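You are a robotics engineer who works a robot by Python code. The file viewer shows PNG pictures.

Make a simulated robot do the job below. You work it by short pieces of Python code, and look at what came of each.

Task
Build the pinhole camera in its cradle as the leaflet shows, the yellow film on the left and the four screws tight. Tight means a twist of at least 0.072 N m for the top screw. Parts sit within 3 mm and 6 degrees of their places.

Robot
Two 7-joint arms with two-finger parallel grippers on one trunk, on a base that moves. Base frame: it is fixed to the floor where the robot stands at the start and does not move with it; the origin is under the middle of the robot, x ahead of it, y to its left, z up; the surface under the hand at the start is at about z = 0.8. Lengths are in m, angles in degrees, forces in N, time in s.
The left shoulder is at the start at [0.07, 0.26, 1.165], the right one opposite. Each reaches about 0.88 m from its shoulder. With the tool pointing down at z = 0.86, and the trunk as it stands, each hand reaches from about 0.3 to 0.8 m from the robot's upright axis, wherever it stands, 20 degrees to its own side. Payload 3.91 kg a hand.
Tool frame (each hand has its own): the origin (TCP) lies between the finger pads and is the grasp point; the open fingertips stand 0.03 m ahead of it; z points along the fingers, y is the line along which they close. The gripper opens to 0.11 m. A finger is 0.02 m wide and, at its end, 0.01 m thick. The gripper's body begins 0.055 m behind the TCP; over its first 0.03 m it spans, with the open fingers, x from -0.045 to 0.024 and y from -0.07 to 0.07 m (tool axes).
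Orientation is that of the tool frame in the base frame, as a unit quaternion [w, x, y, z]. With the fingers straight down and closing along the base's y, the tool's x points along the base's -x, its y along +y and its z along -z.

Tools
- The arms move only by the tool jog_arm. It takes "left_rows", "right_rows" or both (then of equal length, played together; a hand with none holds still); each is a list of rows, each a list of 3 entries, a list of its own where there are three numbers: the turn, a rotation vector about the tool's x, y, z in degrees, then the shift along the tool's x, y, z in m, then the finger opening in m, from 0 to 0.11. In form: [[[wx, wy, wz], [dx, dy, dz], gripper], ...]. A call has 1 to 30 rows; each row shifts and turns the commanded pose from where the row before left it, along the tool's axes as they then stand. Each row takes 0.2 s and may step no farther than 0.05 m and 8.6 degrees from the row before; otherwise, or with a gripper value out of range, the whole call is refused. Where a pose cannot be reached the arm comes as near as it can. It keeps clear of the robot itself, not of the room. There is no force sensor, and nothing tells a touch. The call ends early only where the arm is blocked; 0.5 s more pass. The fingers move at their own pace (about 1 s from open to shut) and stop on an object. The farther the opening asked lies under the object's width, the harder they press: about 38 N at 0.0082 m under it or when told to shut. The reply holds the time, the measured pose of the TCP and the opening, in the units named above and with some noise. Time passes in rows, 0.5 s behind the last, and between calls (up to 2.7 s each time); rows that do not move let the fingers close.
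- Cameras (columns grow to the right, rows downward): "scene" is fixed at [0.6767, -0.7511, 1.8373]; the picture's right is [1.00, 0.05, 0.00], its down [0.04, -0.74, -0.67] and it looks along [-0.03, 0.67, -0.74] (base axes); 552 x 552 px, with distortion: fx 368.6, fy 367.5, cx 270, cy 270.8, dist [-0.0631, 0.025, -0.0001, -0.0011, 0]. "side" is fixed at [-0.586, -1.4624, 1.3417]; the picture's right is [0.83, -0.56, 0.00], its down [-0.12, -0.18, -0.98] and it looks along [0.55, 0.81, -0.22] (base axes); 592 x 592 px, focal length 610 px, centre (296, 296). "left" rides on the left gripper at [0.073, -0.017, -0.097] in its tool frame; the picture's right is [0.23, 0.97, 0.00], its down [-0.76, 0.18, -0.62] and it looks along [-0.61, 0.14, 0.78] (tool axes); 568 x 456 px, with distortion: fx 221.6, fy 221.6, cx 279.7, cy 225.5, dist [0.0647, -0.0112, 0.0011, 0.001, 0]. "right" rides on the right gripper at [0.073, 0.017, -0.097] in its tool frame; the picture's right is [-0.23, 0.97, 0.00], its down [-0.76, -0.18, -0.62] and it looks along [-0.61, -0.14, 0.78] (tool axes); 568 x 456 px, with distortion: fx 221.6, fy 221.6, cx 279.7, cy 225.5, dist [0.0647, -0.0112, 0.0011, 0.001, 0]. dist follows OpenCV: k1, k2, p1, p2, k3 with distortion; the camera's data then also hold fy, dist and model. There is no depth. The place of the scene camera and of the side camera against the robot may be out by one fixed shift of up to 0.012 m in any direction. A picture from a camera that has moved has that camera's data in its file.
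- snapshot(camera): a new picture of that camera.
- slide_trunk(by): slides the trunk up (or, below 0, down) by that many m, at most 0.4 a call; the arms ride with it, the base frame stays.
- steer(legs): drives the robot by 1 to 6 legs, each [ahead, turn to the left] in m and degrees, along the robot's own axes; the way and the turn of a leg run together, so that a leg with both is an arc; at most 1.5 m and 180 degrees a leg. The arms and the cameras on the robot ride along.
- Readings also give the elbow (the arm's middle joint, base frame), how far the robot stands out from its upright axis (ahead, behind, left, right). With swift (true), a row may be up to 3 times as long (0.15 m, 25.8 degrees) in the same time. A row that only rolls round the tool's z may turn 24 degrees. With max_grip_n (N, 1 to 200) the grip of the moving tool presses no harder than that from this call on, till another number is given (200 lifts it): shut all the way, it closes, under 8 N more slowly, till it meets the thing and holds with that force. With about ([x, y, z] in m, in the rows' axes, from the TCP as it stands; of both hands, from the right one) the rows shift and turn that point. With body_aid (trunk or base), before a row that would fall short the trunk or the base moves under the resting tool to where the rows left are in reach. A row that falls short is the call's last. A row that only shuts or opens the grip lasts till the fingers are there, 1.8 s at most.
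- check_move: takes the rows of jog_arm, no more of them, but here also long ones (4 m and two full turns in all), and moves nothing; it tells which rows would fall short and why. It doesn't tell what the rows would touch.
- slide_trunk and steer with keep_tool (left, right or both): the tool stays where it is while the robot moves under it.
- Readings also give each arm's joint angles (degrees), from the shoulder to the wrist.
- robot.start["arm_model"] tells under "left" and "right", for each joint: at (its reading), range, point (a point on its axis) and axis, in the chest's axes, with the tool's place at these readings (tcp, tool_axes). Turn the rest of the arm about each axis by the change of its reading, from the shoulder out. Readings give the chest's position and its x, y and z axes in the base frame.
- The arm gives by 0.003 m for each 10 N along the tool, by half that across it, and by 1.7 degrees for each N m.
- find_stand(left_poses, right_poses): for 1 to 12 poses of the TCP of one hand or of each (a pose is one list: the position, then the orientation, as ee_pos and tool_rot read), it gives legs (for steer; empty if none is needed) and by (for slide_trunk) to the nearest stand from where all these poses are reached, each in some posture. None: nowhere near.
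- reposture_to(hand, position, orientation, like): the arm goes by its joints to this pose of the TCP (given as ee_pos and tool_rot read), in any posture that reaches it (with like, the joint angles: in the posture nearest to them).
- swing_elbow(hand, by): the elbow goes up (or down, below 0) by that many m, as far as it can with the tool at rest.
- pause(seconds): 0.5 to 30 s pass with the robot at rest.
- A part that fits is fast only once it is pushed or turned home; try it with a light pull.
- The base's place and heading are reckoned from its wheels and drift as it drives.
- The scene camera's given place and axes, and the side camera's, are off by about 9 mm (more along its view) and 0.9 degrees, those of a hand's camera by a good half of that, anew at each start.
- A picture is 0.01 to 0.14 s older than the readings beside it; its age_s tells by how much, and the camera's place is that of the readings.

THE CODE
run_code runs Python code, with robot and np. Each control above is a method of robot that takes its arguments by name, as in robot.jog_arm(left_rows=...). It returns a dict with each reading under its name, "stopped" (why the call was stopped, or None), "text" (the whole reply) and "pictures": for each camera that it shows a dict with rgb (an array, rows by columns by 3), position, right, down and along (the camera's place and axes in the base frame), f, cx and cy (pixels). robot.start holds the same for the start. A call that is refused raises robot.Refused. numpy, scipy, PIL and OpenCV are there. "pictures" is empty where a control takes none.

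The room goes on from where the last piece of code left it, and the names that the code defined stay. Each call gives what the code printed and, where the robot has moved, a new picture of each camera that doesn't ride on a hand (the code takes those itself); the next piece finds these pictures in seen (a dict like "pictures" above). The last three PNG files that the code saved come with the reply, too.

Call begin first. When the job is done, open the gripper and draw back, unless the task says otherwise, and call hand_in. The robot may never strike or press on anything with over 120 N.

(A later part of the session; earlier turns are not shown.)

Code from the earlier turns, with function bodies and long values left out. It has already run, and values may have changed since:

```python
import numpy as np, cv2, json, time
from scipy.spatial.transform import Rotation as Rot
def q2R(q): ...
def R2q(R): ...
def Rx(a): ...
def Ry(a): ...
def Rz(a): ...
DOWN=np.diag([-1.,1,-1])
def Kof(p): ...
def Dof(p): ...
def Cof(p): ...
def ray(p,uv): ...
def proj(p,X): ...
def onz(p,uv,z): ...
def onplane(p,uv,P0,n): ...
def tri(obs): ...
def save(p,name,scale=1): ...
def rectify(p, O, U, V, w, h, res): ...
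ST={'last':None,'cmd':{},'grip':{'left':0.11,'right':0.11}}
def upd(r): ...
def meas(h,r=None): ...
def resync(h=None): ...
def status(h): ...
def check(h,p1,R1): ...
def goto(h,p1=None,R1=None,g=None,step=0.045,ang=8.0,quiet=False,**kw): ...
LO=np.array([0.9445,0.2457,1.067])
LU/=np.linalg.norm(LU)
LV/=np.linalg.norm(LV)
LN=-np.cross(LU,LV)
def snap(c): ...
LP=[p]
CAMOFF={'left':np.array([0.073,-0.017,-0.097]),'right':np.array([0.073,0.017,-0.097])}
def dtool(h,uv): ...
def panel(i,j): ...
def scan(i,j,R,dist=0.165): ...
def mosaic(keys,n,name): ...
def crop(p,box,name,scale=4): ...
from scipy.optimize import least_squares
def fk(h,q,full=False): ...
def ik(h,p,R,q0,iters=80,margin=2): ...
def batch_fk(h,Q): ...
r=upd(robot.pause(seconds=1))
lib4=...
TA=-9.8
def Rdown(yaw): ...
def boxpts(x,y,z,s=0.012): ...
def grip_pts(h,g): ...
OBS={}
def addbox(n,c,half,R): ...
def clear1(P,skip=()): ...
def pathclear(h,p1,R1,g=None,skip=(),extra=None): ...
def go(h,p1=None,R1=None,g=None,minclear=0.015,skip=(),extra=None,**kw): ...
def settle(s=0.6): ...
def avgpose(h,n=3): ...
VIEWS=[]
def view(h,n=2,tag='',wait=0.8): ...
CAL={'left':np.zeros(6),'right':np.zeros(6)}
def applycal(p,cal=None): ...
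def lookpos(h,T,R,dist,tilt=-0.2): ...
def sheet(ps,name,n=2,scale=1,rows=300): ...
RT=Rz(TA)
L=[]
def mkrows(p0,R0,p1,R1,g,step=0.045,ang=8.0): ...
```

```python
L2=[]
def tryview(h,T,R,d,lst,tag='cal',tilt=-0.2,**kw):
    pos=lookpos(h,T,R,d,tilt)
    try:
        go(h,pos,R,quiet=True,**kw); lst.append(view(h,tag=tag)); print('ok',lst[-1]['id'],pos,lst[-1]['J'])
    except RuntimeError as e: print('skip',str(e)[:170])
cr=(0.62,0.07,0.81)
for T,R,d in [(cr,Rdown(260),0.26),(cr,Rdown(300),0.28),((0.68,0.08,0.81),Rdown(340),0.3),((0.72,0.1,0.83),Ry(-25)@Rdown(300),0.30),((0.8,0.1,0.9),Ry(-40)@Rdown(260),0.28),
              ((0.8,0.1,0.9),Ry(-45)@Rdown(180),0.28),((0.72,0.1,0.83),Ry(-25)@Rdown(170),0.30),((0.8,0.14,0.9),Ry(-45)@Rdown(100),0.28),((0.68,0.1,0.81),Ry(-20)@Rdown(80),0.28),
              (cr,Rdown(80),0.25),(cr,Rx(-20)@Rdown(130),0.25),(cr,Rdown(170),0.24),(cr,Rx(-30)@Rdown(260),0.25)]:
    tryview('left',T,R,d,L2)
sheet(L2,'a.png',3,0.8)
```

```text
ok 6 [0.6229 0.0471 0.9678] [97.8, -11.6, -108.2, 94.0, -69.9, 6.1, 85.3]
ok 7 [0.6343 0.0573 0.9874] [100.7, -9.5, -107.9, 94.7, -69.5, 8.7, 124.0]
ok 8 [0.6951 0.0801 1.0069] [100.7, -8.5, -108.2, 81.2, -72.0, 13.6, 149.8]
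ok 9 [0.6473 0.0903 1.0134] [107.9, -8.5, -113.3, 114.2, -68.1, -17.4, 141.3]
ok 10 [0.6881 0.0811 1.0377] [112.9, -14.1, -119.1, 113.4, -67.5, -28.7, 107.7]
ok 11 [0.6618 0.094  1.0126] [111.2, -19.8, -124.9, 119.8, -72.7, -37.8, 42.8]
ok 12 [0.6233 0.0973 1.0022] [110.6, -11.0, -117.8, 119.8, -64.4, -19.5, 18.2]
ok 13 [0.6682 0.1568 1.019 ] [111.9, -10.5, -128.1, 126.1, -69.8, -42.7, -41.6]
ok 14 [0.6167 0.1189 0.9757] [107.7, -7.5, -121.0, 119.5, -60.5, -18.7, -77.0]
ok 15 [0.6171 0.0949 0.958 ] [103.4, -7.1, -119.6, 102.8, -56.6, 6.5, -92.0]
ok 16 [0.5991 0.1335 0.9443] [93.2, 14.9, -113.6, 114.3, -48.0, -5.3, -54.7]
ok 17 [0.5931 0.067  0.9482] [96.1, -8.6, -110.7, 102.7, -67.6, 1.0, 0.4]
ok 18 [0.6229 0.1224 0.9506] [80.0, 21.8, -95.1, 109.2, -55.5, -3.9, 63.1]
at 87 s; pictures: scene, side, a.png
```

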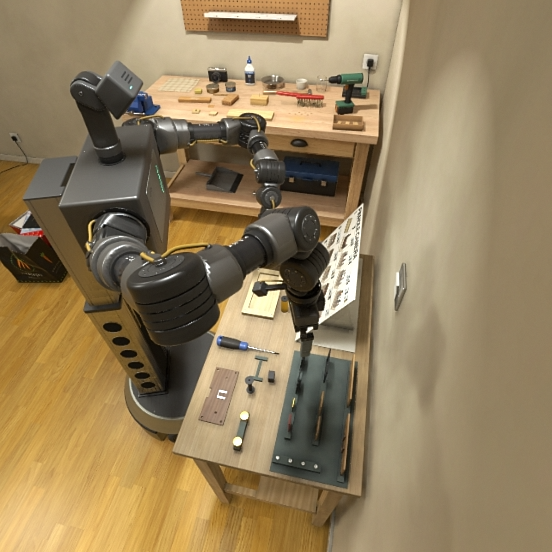

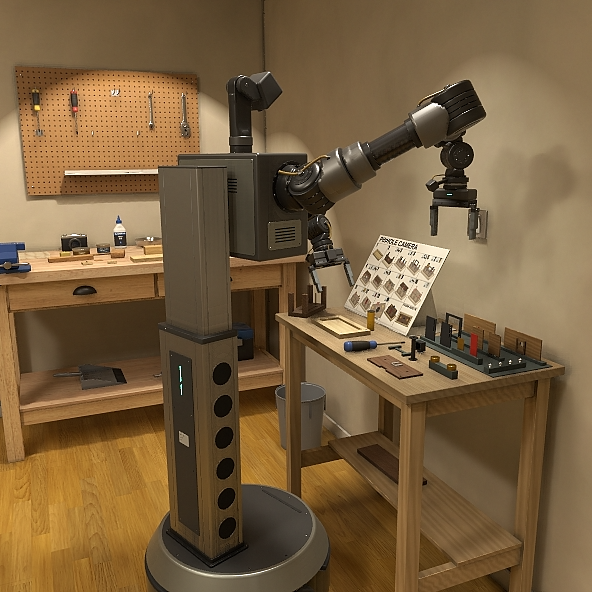

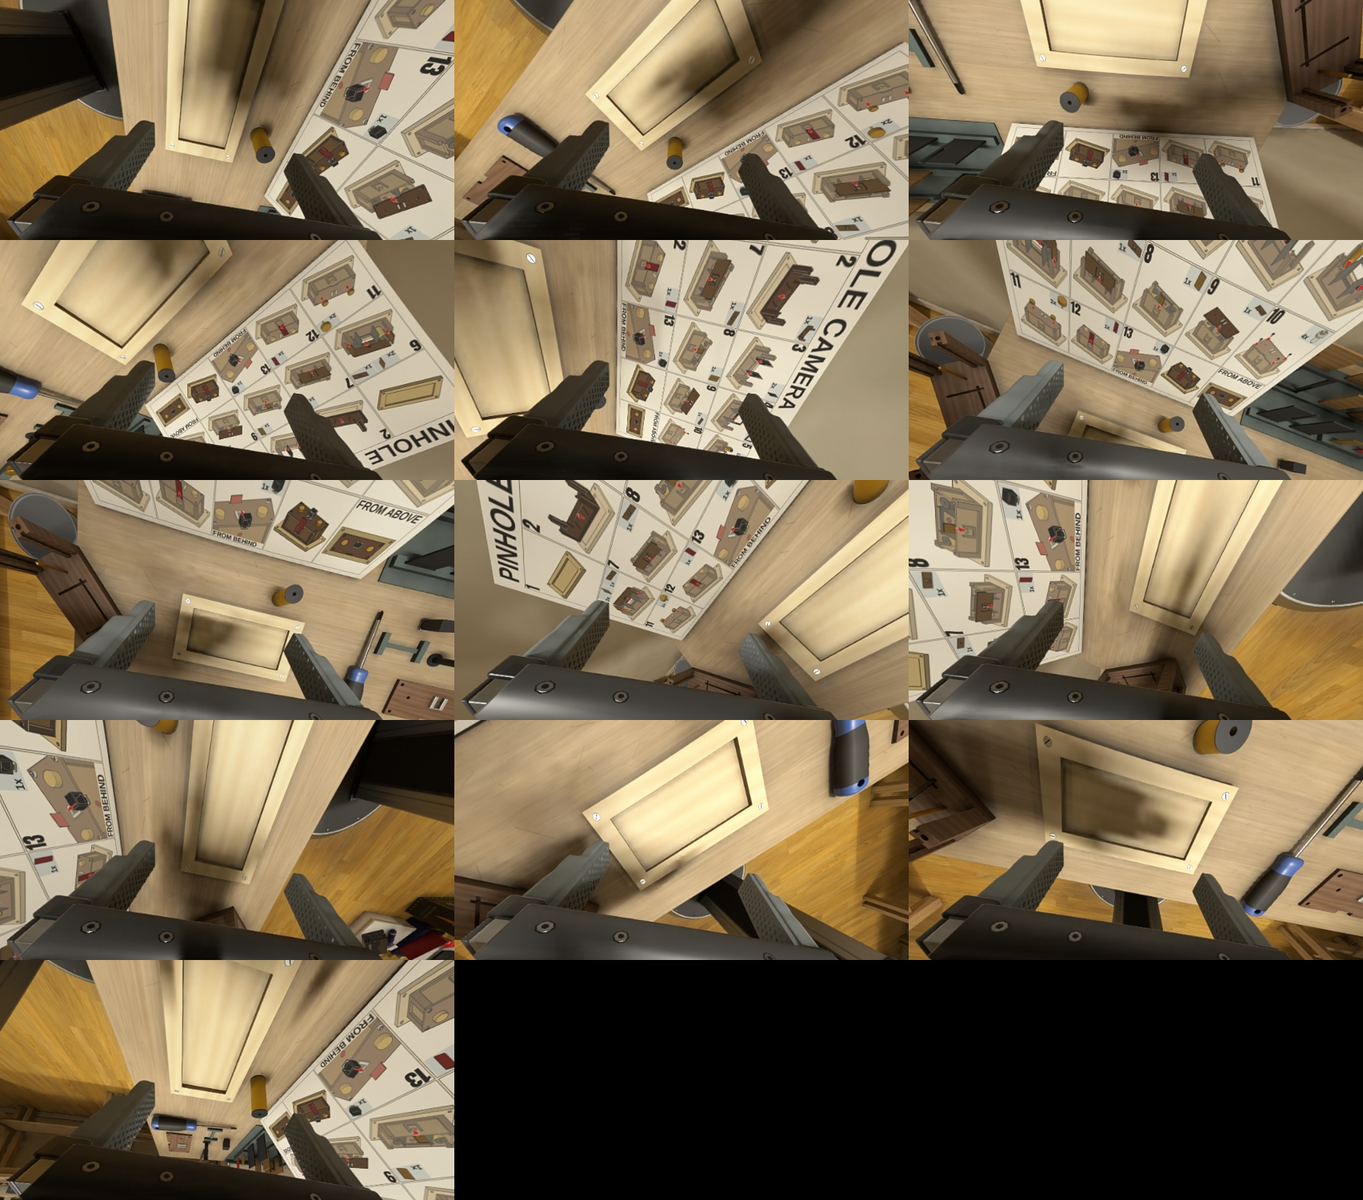

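```python
go('left',[0.58,0.30,1.08],Rdown(190))
go('left',[0.55,0.42,1.08])
go('right',[0.66,-0.22,1.10],Rdown(80))
R2=[]
for T,R,d in [(cr,Rx(30)@Rdown(80),0.25),(cr,Rdown(80),0.25),(cr,Rdown(40),0.28),((0.72,0.0,0.83),Ry(-25)@Rdown(40),0.30),((0.68,0.03,0.81),Ry(-20)@Rdown(80),0.28),((0.8,0.0,0.9),Ry(-40)@Rdown(90),0.28),
              ((0.8,0.0,0.9),Ry(-45)@Rdown(170),0.28),((0.72,0.03,0.83),Ry(-25)@Rdown(170),0.30),((0.8,0.0,0.9),Ry(-40)@Rdown(250),0.28),((0.7,0.02,0.81),Ry(-20)@Rdown(270),0.28),
              (cr,Rdown(260),0.25),(cr,Rx(20)@Rdown(210),0.25),(cr,Rdown(170),0.24)]:
    tryview('right',T,R,d,R2)
sheet(R2,'a.png',3,0.8)
```

```text
left t 90.0 pos [0.5805 0.2993 1.0788] err mm [ 0.5 -0.7 -1.2] rot err [-0.09 -0.24  0.21] open 0.11 J [114.6, 29.2, -109.0, 128.0, -71.6, 12.7, 7.3] stop None
left t 91.0 pos [0.548  0.4173 1.0776] err mm [-2.  -2.7 -2.4] rot err [-0.22 -0.13  0.1 ] open 0.11 J [121.6, 47.7, -118.9, 130.8, -72.8, 12.6, -10.5] stop None
right t 93.3 pos [ 0.6614 -0.2181  1.1002] err mm [1.4 1.9 0.2] rot err [-0.19 -0.31  0.02] open 0.1101 J [130.8, 47.9, -127.9, 130.6, -68.9, 15.9, 96.9] stop None
ok 19 [0.6313 0.0154 0.9493] [92.1, 33.2, -116.2, 124.0, -37.2, -14.5, 100.9]
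ok 20 [0.6313 0.0924 0.958 ] [101.6, -0.6, -117.0, 105.1, -61.0, 4.3, 124.2]
ok 21 [0.6378 0.077  0.9874] [102.1, 3.7, -111.4, 107.7, -66.8, 5.4, 163.1]
skip right hand would fall short: row 3, 4 (row 3: joint 5, 7 at its end (1 is at the shoulder); short by 0.014 m and 5.0 degrees; another posture of the arm reaches the last 
ok 22 [0.6279 0.0468 0.9798] [106.1, -3.4, -119.5, 123.9, -70.1, -17.0, 144.9]
ok 23 [0.6906 0.0181 1.0397] [115.9, -6.9, -127.0, 128.8, -75.1, -27.4, 144.7]
ok 24 [0.6627 0.0091 1.0135] [114.2, -20.3, -136.6, 134.0, -77.8, -33.9, 85.7]
ok 25 [0.6249 0.0376 1.003 ] [114.9, -8.5, -124.8, 129.5, -65.1, -18.2, 63.0]
ok 26 [ 0.6769 -0.015   1.0282] [117.6, -8.4, -133.7, 135.4, -71.9, -32.2, -8.6]
ok 27 [0.6337 0.0019 0.9746] [110.3, -0.6, -129.0, 129.2, -60.8, -21.0, -46.4]
ok 28 [0.6087 0.0476 0.958 ] [105.5, 2.5, -122.8, 116.3, -54.7, 0.5, -50.3]
ok 29 [0.5956 0.014  0.9471] [97.9, 23.2, -120.8, 129.1, -43.9, -17.7, -13.4]
ok 30 [0.5957 0.082  0.9482] [101.3, -1.4, -118.0, 112.4, -59.8, 0.2, 41.3]
at 123 s; pictures: scene, side, a.png
```

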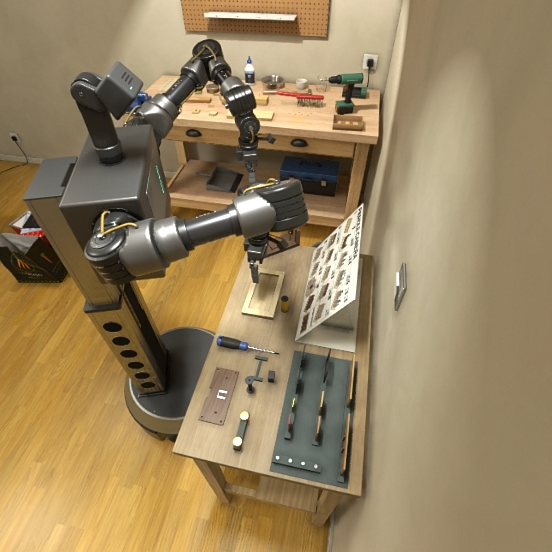

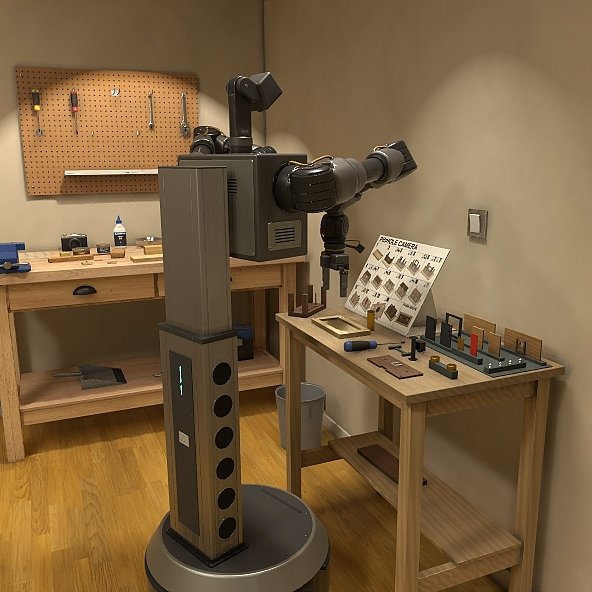

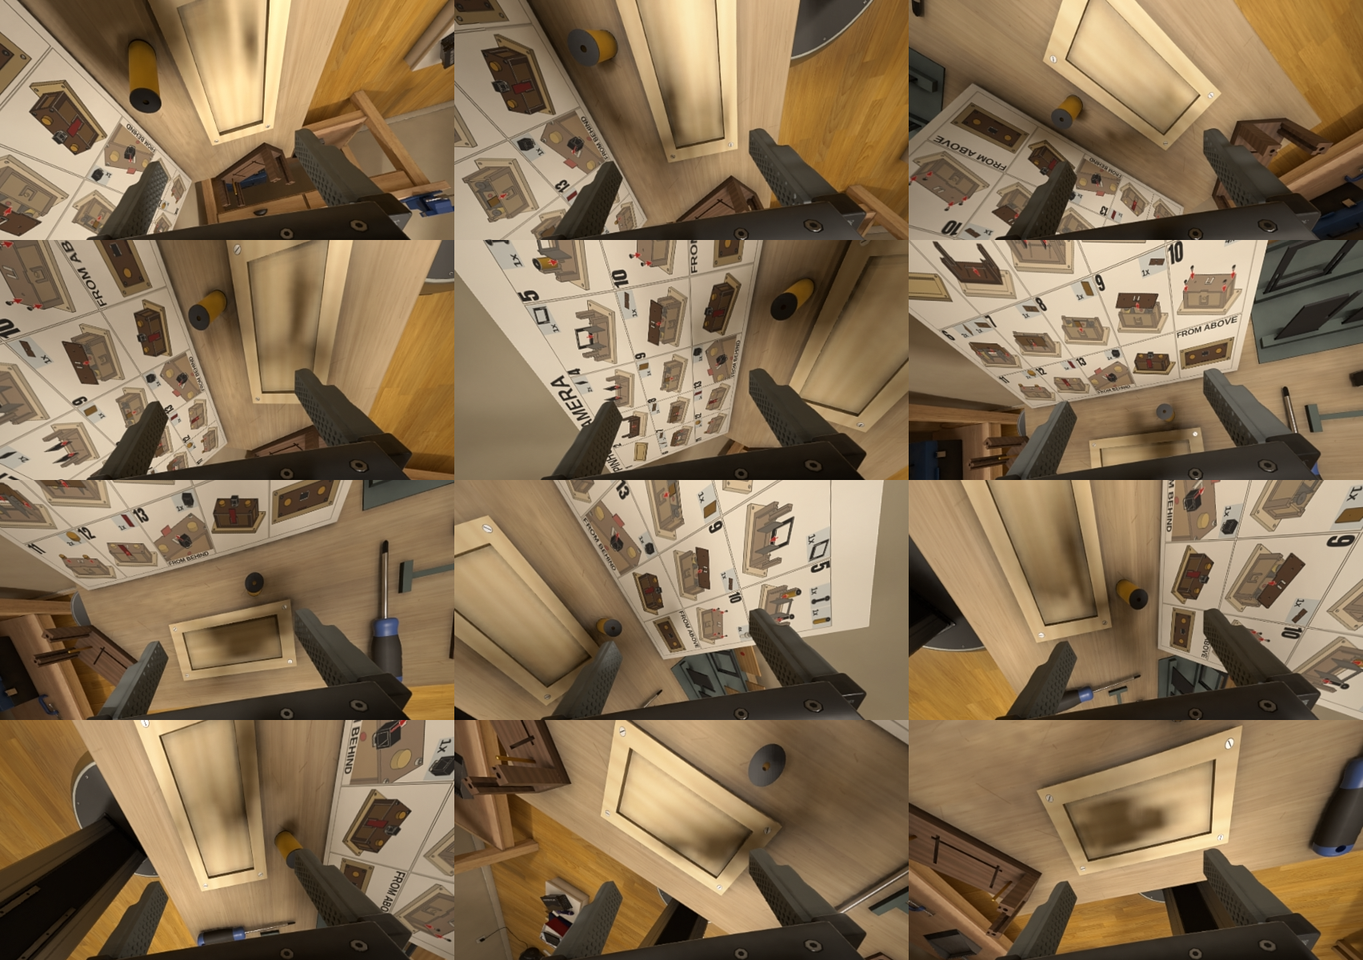

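```python
def gray(a): return cv2.cvtColor(a,cv2.COLOR_RGB2GRAY).astype(np.float32)
MASK={}
m=np.zeros((456,568),np.uint8); cv2.fillPoly(m,[np.array([(4,4),(564,4),(564,300),(470,280),(440,255),(385,195),(368,186),(350,215),(375,268),(165,235),(198,185),(196,148),(175,146),(135,168),(80,215),(40,225),(4,265)])],255); MASK['left']=m
m=np.zeros((456,568),np.uint8); cv2.fillPoly(m,[np.array([(4,4),(564,4),(564,300),(520,260),(490,235),(465,238),(420,178),(385,155),(364,160),(364,195),(400,255),(190,288),(215,220),(200,195),(180,200),(155,230),(110,290),(4,330)])],255); MASK['right']=m
res=0.0005
def rect_mask(p,h,O,U,V,w,hh,res):
    q=dict(p); q['rgb']=MASK[h]
    m=rectify(q,O,U,V,w,hh,res)>250
    W=m.shape[1];H=m.shape[0]
    uu,vv=np.meshgrid(np.arange(W)*res,np.arange(H)*res); X=O+uu[...,None]*U+vv[...,None]*V
    d=X-p['position']; c=(d@np.array(p['along']))/np.linalg.norm(d,axis=2)
    return m&(c>0.5)
O0=LO-LU*0.02-LV*0.02
acc=0;wt=0
for p in LP[:2]:
    m=rect_mask(p,'left',O0,LU,LV,0.45,0.34,res); w=cv2.distanceTransform(m.astype(np.uint8),cv2.DIST_L2,3)**2
    acc=acc+gray(rectify(p,O0,LU,LV,0.45,0.34,res))*w; wt=wt+w
REF=(acc/(wt+1e-6)).astype(np.float32)
mk=np.zeros(REF.shape,np.uint8); mk[75:625,55:840]=255; mk&=cv2.erode((wt>0).astype(np.uint8)*255,np.ones((50,50)))
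FP=cv2.goodFeaturesToTrack(cv2.GaussianBlur(REF,(0,0),2.5),260,0.03,24,mask=mk,blockSize=15).reshape(-1,2).astype(int); print(len(FP))
def subpk(r):
    _,mx,_,(x,y)=cv2.minMaxLoc(r)
    if x==0 or y==0 or x==r.shape[1]-1 or y==r.shape[0]-1: return 0,None
    g=np.array([r[y,x+1]-r[y,x-1],r[y+1,x]-r[y-1,x]])/2
    H=np.array([[r[y,x+1]+r[y,x-1]-2*mx,(r[y+1,x+1]+r[y-1,x-1]-r[y+1,x-1]-r[y-1,x+1])/4],[0,r[y+1,x]+r[y-1,x]-2*mx]]); H[1,0]=H[0,1]
    try: d=-np.linalg.solve(H,g)
    except: return 0,None
    if np.abs(d).max()>1.2: return 0,None
    return mx,np.array([x,y])+d
def matchview(p,O,U,V,S,hp=20):
    I=cv2.GaussianBlur(gray(rectify(p,O,U,V,0.45,0.34,res)),(0,0),1.2); m=rect_mask(p,p['h'],O,U,V,0.45,0.34,res)
    me=cv2.erode(m.astype(np.uint8),np.ones((2*hp+1,2*hp+1))); Rf=cv2.GaussianBlur(REF,(0,0),0.8)
    Ip=cv2.copyMakeBorder(I,80,80,80,80,cv2.BORDER_CONSTANT); out=[]
    for k,(x,y) in enumerate(FP):
        if not me[y,x]: continue
        r=cv2.matchTemplate(Ip[y+80-hp-S:y+80+hp+S+1,x+80-hp-S:x+80+hp+S+1],Rf[y-hp:y+hp+1,x-hp:x+hp+1],cv2.TM_CCOEFF_NORMED)
        s,d=subpk(r)
        if s>0.88:
            q=np.array([x,y])+d-S
            if me[int(np.clip(q[1],0,679)),int(np.clip(q[0],0,899))]: out.append((k,proj(p,O+q[0]*res*U+q[1]*res*V),d-S))
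    return out
CV=[p for p in VIEWS if p['tag']=='cal']
M={p['id']:matchview(p,O0,LU,LV,40) for p in CV}
for i,m in M.items(): print(i,len(m),np.median([x[2] for x in m],0)*res*1000 if m else '')
```

```text
189
<string>:57: RuntimeWarning: overflow encountered in cast
0 0 
1 0 
2 6 [4.1809 8.3408]
3 0 
4 1 [0.9677 9.76  ]
5 56 [-0.728   7.9146]
6 28 [-4.1965  7.2814]
7 30 [-6.3517  9.4123]
8 33 [-3.5952 12.8518]
9 101 [-3.4329  7.0834]
10 119 [-5.2714  6.1939]
11 105 [-4.0251  1.7623]
12 31 [-2.4174  4.1647]
13 68 [-0.9354  4.7116]
14 38 [-0.184   4.9276]
15 19 [-1.945   8.0228]
16 0 
17 0 
18 33 [2.5898 6.902 ]
19 21 [-16.6057   4.37  ]
20 25 [-8.6774  8.0728]
21 41 [-5.3369  5.4545]
22 75 [-7.4596  6.7709]
23 137 [-7.0979  8.4172]
24 114 [-5.4337  9.8328]
25 41 [-6.3102 11.6074]
26 80 [-1.3733  8.0615]
27 35 [-0.6508  6.7095]
28 16 [1.628  7.0036]
29 0 
30 0
at 123 s; pictures: none, as the robot has not moved
```

```python
from scipy.sparse import lil_matrix
LR0=np.array([LU,LV,np.cross(LU,LV)]).T
def BA(M,perview=True,sp=0.0004,sr=0.0015):
    ids=[i for i in M if len(M[i])>=5]; nv=len(ids); nf=len(FP)
    idx={i:np.array([m[0] for m in M[i]]) for i in ids}; uv={i:np.array([m[1] for m in M[i]]) for i in ids}
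    def unpack(x): return x[:6],x[6:12],x[12:18],x[18:18+2*nf].reshape(-1,2),x[18+2*nf:].reshape(-1,6)
    def f(x):
        cl,cr_,pl_,duv,pv=unpack(x)
        R=LR0@Rot.from_rotvec(pl_[:3]).as_matrix(); X=O0+pl_[3:]+(FP*res+duv)@R[:,:2].T
        out=[]
        for n,i in enumerate(ids):
            p=dict(VIEWS[i]); applycal(p,(cl if p['h']=='left' else cr_)+pv[n])
            out.append(((proj(p,X[idx[i]])-uv[i])/0.3).ravel())
        out.append(duv.ravel()/0.002); out.append((pv/np.array([sr]*3+[sp]*3)).ravel())
        return np.concatenate(out)
    n=18+2*nf+6*nv; x0=np.zeros(n); x0[:6]=CAL['left']; x0[6:12]=CAL['right']
    S=lil_matrix((len(f(x0)),n)); r=0
    for k,i in enumerate(ids):
        for j in idx[i]:
            S[r:r+2,:18]=1; S[r:r+2,18+2*j:20+2*j]=1; S[r:r+2,18+2*nf+6*k:24+2*nf+6*k]=1; r+=2
    nobs=r
    for j in range(2*nf+6*nv): S[r+j,18+j]=1
    from scipy.optimize._numdiff import approx_derivative, group_columns
    S=S.tocsr(); gr=group_columns(S); x=x0
    for it in range(10):
        e=f(x); J=approx_derivative(f,x,method='2-point',abs_step=1e-7,sparsity=(S,gr)).toarray()
        w=np.ones(len(e)); 
        if it>1: w[:nobs]=1/np.sqrt(1+(e[:nobs]/1.5)**2)
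        H=(J*w[:,None]).T@(J*w[:,None]); x=x-np.linalg.solve(H,(J*w[:,None]).T@(e*w))
    e=f(x); sd=np.sqrt(np.diag(np.linalg.inv(H)))
    print('median px',np.median(np.abs(e[:nobs]))*0.3,'rms',np.sqrt(np.mean(e[:nobs]**2))*0.3)
    return unpack(x),unpack(sd),ids
(cl,cr_,pl_,duv,pv),sd,ids=BA(M)
for n,c,s in [('L',cl,sd[0]),('R',cr_,sd[1]),('plane',pl_,sd[2])]: print(n,np.degrees(c[:3]),c[3:]*1000,'+-',np.degrees(s[:3]),s[3:]*1000)
for i,v in zip(ids,pv): print(i,np.round(np.degrees(v[:3]),2),np.round(v[3:]*1000,2))
```

```text
median px 0.03611039384625769 rms 0.06662631550052532
L [-0.0517  0.2179  0.0552] [-1.3041  4.3888 -1.2348] +- [0.0412 0.0506 0.0574] [0.2049 0.2895 0.3149]
R [-0.6308 -0.2745  0.449 ] [-0.0071 -2.5097 -5.4593] +- [0.0423 0.0524 0.0622] [0.226  0.2924 0.3268]
plane [-0.9278  0.5009 -0.1451] [-2.7512  3.427  -2.5675] +- [0.0522 0.0606 0.0822] [0.3765 0.4546 0.4977]
2 [-0.24  0.17 -0.13] [0.37 1.1  0.83]
5 [ 0.14 -0.01 -0.05] [-0.48 -0.68 -0.36]
6 [ 0.09 -0.11  0.  ] [ 0.03 -0.57  0.98]
7 [-0.03 -0.17  0.03] [-0.48  0.13  0.53]
8 [-0.1  -0.1   0.07] [-0.32  0.33  0.61]
9 [ 0.1  -0.02  0.02] [-0.25 -0.39 -0.73]
10 [-0.05  0.04  0.04] [0.13 0.33 0.09]
11 [-0.13  0.    0.09] [-0.09  0.35 -0.11]
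12 [-0.03 -0.02 -0.01] [-0.13  0.08  0.04]
13 [ 0.09 -0.02 -0.02] [-0.21 -0.14 -0.54]
14 [-0.03  0.09  0.03] [ 0.79  0.27 -0.37]
15 [0.07 0.   0.01] [ 0.3  -0.15 -0.58]
18 [ 0.11  0.15 -0.08] [ 0.36 -0.67 -0.38]
19 [ 0.17 -0.07  0.01] [-0.39 -0.66 -0.3 ]
20 [-0.01 -0.05 -0.01] [-0.07  0.14 -0.25]
21 [-0.06  0.1   0.04] [0.44 0.15 0.06]
22 [-0.06 -0.02 -0.07] [ 0.09  0.45 -0.4 ]
23 [-0.02 -0.08 -0.1 ] [-1.16  0.21  0.  ]
24 [0.02 0.01 0.06] [-0.09 -0.4   0.34]
25 [-0.02  0.01 -0.01] [ 0.01  0.22 -0.33]
26 [-0.01  0.13  0.06] [ 0.8   0.14 -0.23]
27 [-0.01  0.05  0.05] [ 0.53 -0.1   0.5 ]
28 [ 0.   -0.08 -0.04] [-0.17 -0.17  0.62]
at 123 s; pictures: none, as the robot has not moved
```

```python
CAL['left']=cl.copy(); CAL['right']=cr_.copy()
LR=LR0@Rot.from_rotvec(pl_[:3]).as_matrix(); O1=O0+pl_[3:]
for p in VIEWS: applycal(p)
M={p['id']:matchview(p,O1,LR[:,0],LR[:,1],10) for p in CV}
(cl,cr_,pl_,duv,pv),sd,ids=BA(M,sp=0.0005)
for n,c,s in [('L',cl,sd[0]),('R',cr_,sd[1]),('plane',pl_,sd[2])]: print(n,np.degrees(c[:3]),c[3:]*1000)
CAL['left']=cl.copy(); CAL['right']=cr_.copy()
LR=LR0@Rot.from_rotvec(pl_[:3]).as_matrix(); O1=O0+pl_[3:]
LX=O1+(FP*res+duv)@LR[:,:2].T
cnt=np.bincount([m[0] for i in M for m in M[i]],minlength=len(FP))
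def localize(p,verbose=False):
    applycal(p)
    m=[x for x in matchview(p,O1,LR[:,0],LR[:,1],10) if cnt[x[0]]>=3]
    p['nloc']=len(m)
    if len(m)<6: return None
    X=LX[[x[0] for x in m]]; uv=np.array([x[1] for x in m])
    def f(x):
        q=applycal(dict(p),CAL[p['h']]+x); e=(proj(q,X)-uv).ravel()/0.12
        return np.r_[e,x[:3]/0.0017,x[3:]/0.0006]
    s=least_squares(f,np.zeros(6),x_scale=1e-3,loss='soft_l1',f_scale=2)
    p['loc']=s.x; applycal(p,CAL[p['h']]+s.x)
    if verbose: print('loc',p['id'],len(m),np.degrees(s.x[:3]).round(2),(p['C0']@s.x[3:]*1000).round(2),'rms',np.sqrt(np.mean(s.fun[:-6]**2))*0.12)
    return s.x
for p in VIEWS: localize(p)
addbox('leaflet',O1+LR[:,0]*0.225+LR[:,1]*0.17+LR[:,2]*0.02,[0.22,0.16,0.02],LR)
print(LR, np.degrees(np.arctan2(LR[0,0],-LR[1,0])))
def topview(p,c,z,w,h,res=0.00025,yaw=TA):
    R=Rz(yaw); U=-R[:,1]; V=-R[:,0]
    return rectify(p,np.array([c[0],c[1],z])-U*w/2-V*h/2,U,V,w,h,res)
go('right',[0.62,-0.25,1.05],Rdown(170),quiet=True)
F=[]
go('left',[0.6,0.33,1.0],Rdown(200),quiet=True)
fc=(0.655,0.305,0.82)
for R,d in [(Rdown(200),0.22),(Rdown(120),0.22),(Rdown(40),0.22),(Rdown(120)@Ry(-20),0.23),(Rdown(210)@Ry(20),0.23),(Rdown(290),0.22)]:
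    tryview('left',fc,R,d,F,tag='frame',tilt=-0.15)
for p in F: localize(p,True)
sheet(F,'a.png',2,1.3)
```

```text
median px 0.031972039692576004 rms 0.05530318488763817
L [-0.0566  0.2496  0.0407] [-1.411   4.3781 -1.2991]
R [-0.6484 -0.2507  0.4259] [-0.0593 -2.6185 -5.5957]
plane [-0.934   0.4907 -0.1685] [-2.6095  3.5655 -2.7029]
[[-0.177  -0.4925  0.8521]
 [-0.9842  0.0826 -0.1567]
 [ 0.0068 -0.8664 -0.4993]] -10.198004723376993
ok 31 [0.6206 0.2813 0.9405] [98.9, 21.0, -119.1, 112.5, -63.1, -2.0, 8.4]
ok 32 [0.6257 0.3347 0.9405] [101.9, 27.2, -124.9, 111.5, -58.8, -0.5, -79.3]
ok 33 [0.6792 0.339  0.9405] [103.7, 21.9, -129.7, 98.9, -54.1, 7.7, -165.4]
ok 34 [0.6502 0.293  0.9558] [102.3, 5.3, -126.7, 95.1, -73.3, 14.5, -75.5]
skip clearance (0.012348113899270536, 'frame') to [0.5898 0.2556 0.9292]
ok 35 [0.6787 0.2706 0.9405] [93.8, 18.4, -110.7, 97.0, -70.2, 1.2, 87.9]
at 144 s; pictures: scene, side, a.png
```

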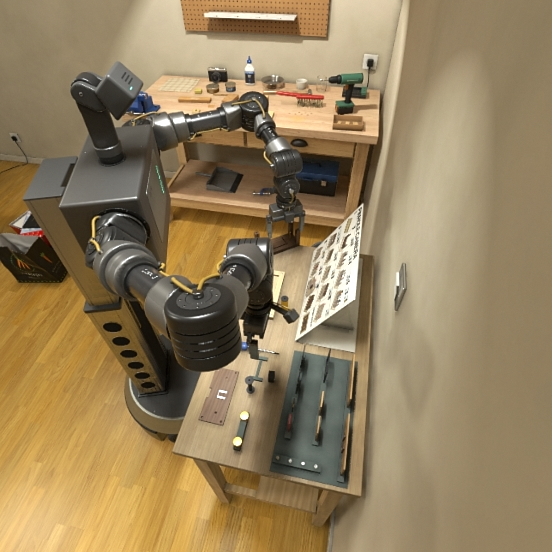

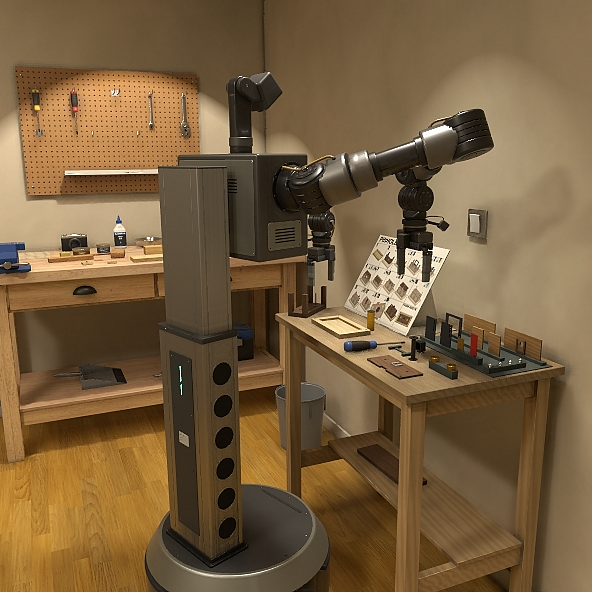

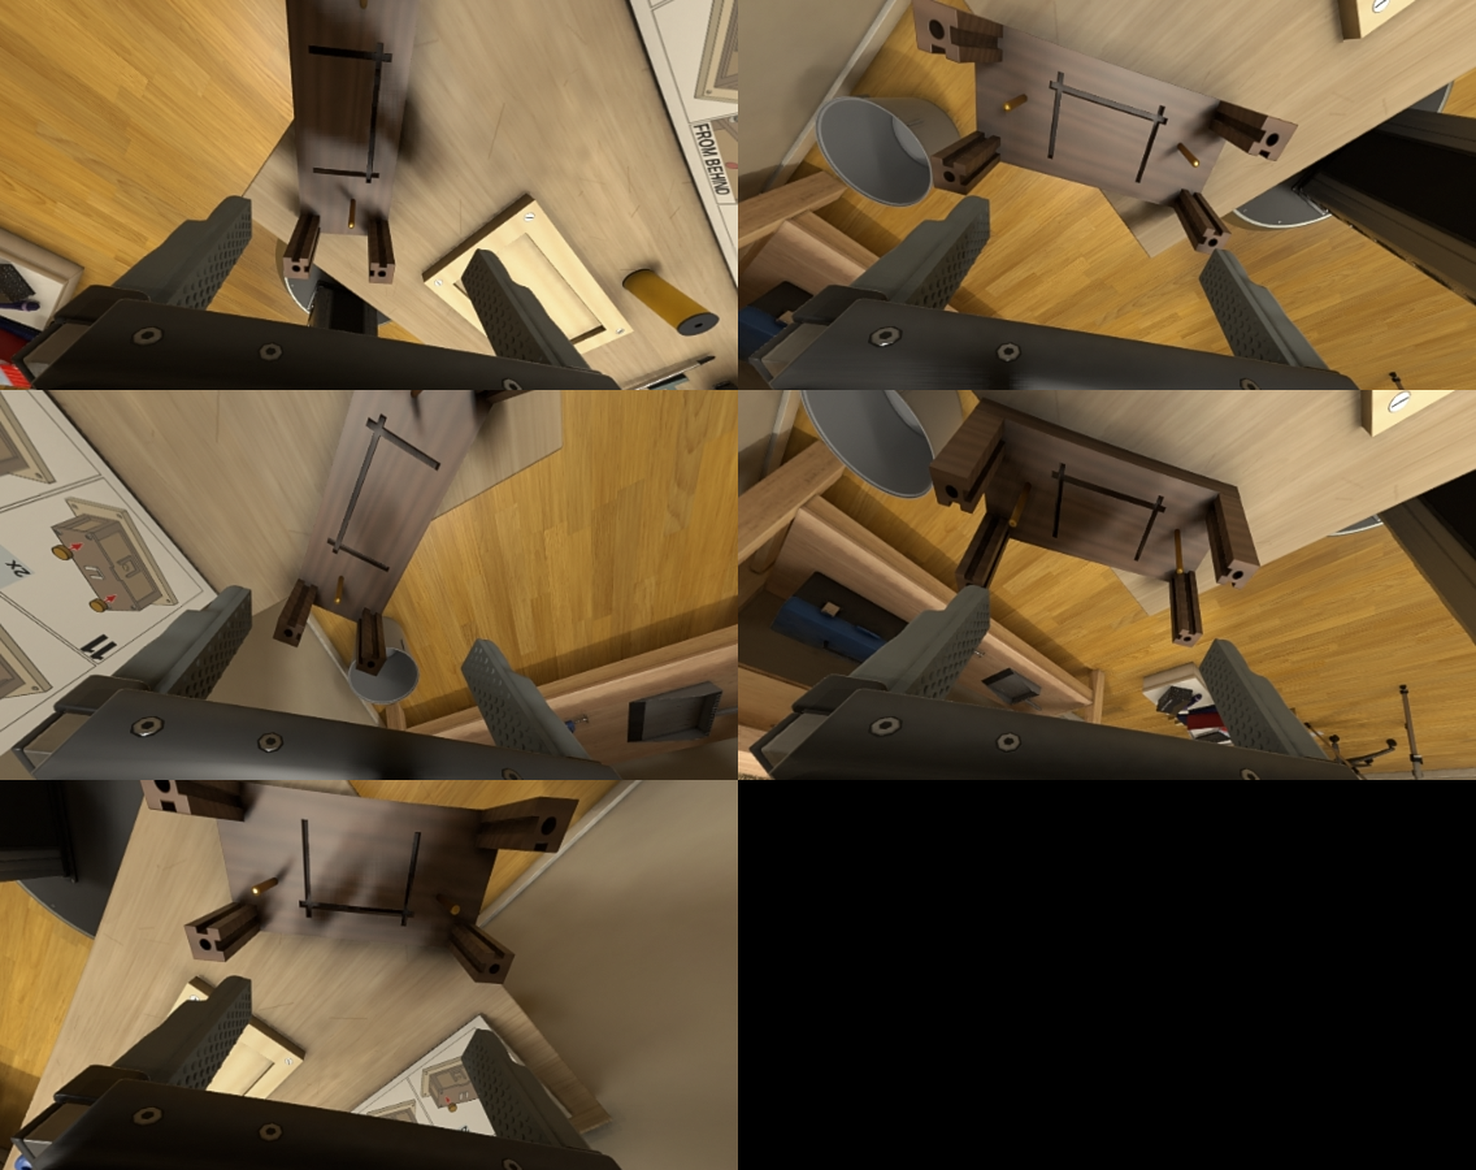

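```python
V=VIEWS
def sp(x,y,ox,oy,s=1.3): return ((x-ox+0.5)/s-0.5,(y-oy+0.5)/s-0.5)
A,_=r=tri([(V[32],sp(937,29,738,0)),(V[34],sp(952,491,738,390)),(V[35],sp(494,968,0,780))]); print(r)
B,_=r=tri([(V[32],sp(1273,139,738,0)),(V[34],sp(1237,575,738,390)),(V[35],sp(205,944,0,780)),(V[31],sp(382,272,0,0))]); print(r)
C_,_=r=tri([(V[32],sp(948,176,738,0)),(V[34],sp(967,574,738,390)),(V[35],sp(548,825,0,780))]); print(r)
D,_=r=tri([(V[32],sp(1212,242,738,0)),(V[34],sp(1188,639,738,390)),(V[31],sp(297,268,0,0))]); print(r)
print('slot cross',tri([(V[32],sp(1058,89,738,0)),(V[35],sp(406,914,0,780)),(V[31],sp(379,55,0,0))]),tri([(V[32],sp(1159,119,738,0)),(V[35],sp(309,905,0,780)),(V[31],sp(371,176,0,0))]))
print('pin tops',tri([(V[32],sp(1008,107,738,0)),(V[35],sp(455,910,0,780))]),tri([(V[32],sp(1196,162,738,0)),(V[35],sp(256,890,0,780)),(V[31],sp(352,225,0,0))]))
print(np.linalg.norm(A-B),np.linalg.norm(C_-D),np.linalg.norm(A-C_),np.linalg.norm(B-D))
fc=(A+B+C_+D)/4; d=(A-B+C_-D); fyaw=np.degrees(np.arctan2(d[1],d[0]))-90; print(fc,fyaw)
def gam(a,g=0.6): return (255*(a/255.)**g).astype(np.uint8)
sheet([gam(topview(V[i],fc,fc[2],0.18,0.09,0.00015,fyaw)) for i in (32,35)],'a.png',1)
sheet([gam(topview(V[i],fc,0.811,0.18,0.09,0.00015,fyaw)) for i in (32,35)],'b.png',1)
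```

```text
(array([0.7279, 0.3226, 0.8802]), [1.07, 0.56, 0.53])
(array([0.5946, 0.2495, 0.881 ]), [2.45, 0.86, 0.66, 0.61])
(array([0.7038, 0.3765, 0.8704]), [3.49, 1.72, 3.75])
(array([0.5671, 0.2991, 0.8813]), [0.12, 0.04, 0.07])
slot cross (array([0.6855, 0.3125, 0.8128]), [0.95, 0.45, 1.36]) (array([0.6266, 0.2791, 0.8134]), [0.93, 1.42, 0.92])
pin tops (array([0.6976, 0.3313, 0.8565]), [0.29, 0.28]) (array([0.6022, 0.2789, 0.8545]), [0.8, 1.16, 0.26])
0.15204045348829814 0.1574794153320314 0.05976463309423251 0.056676343176554
[0.6483 0.3119 0.8782] -60.87304008386198
at 144 s; pictures: a.png, b.png
```

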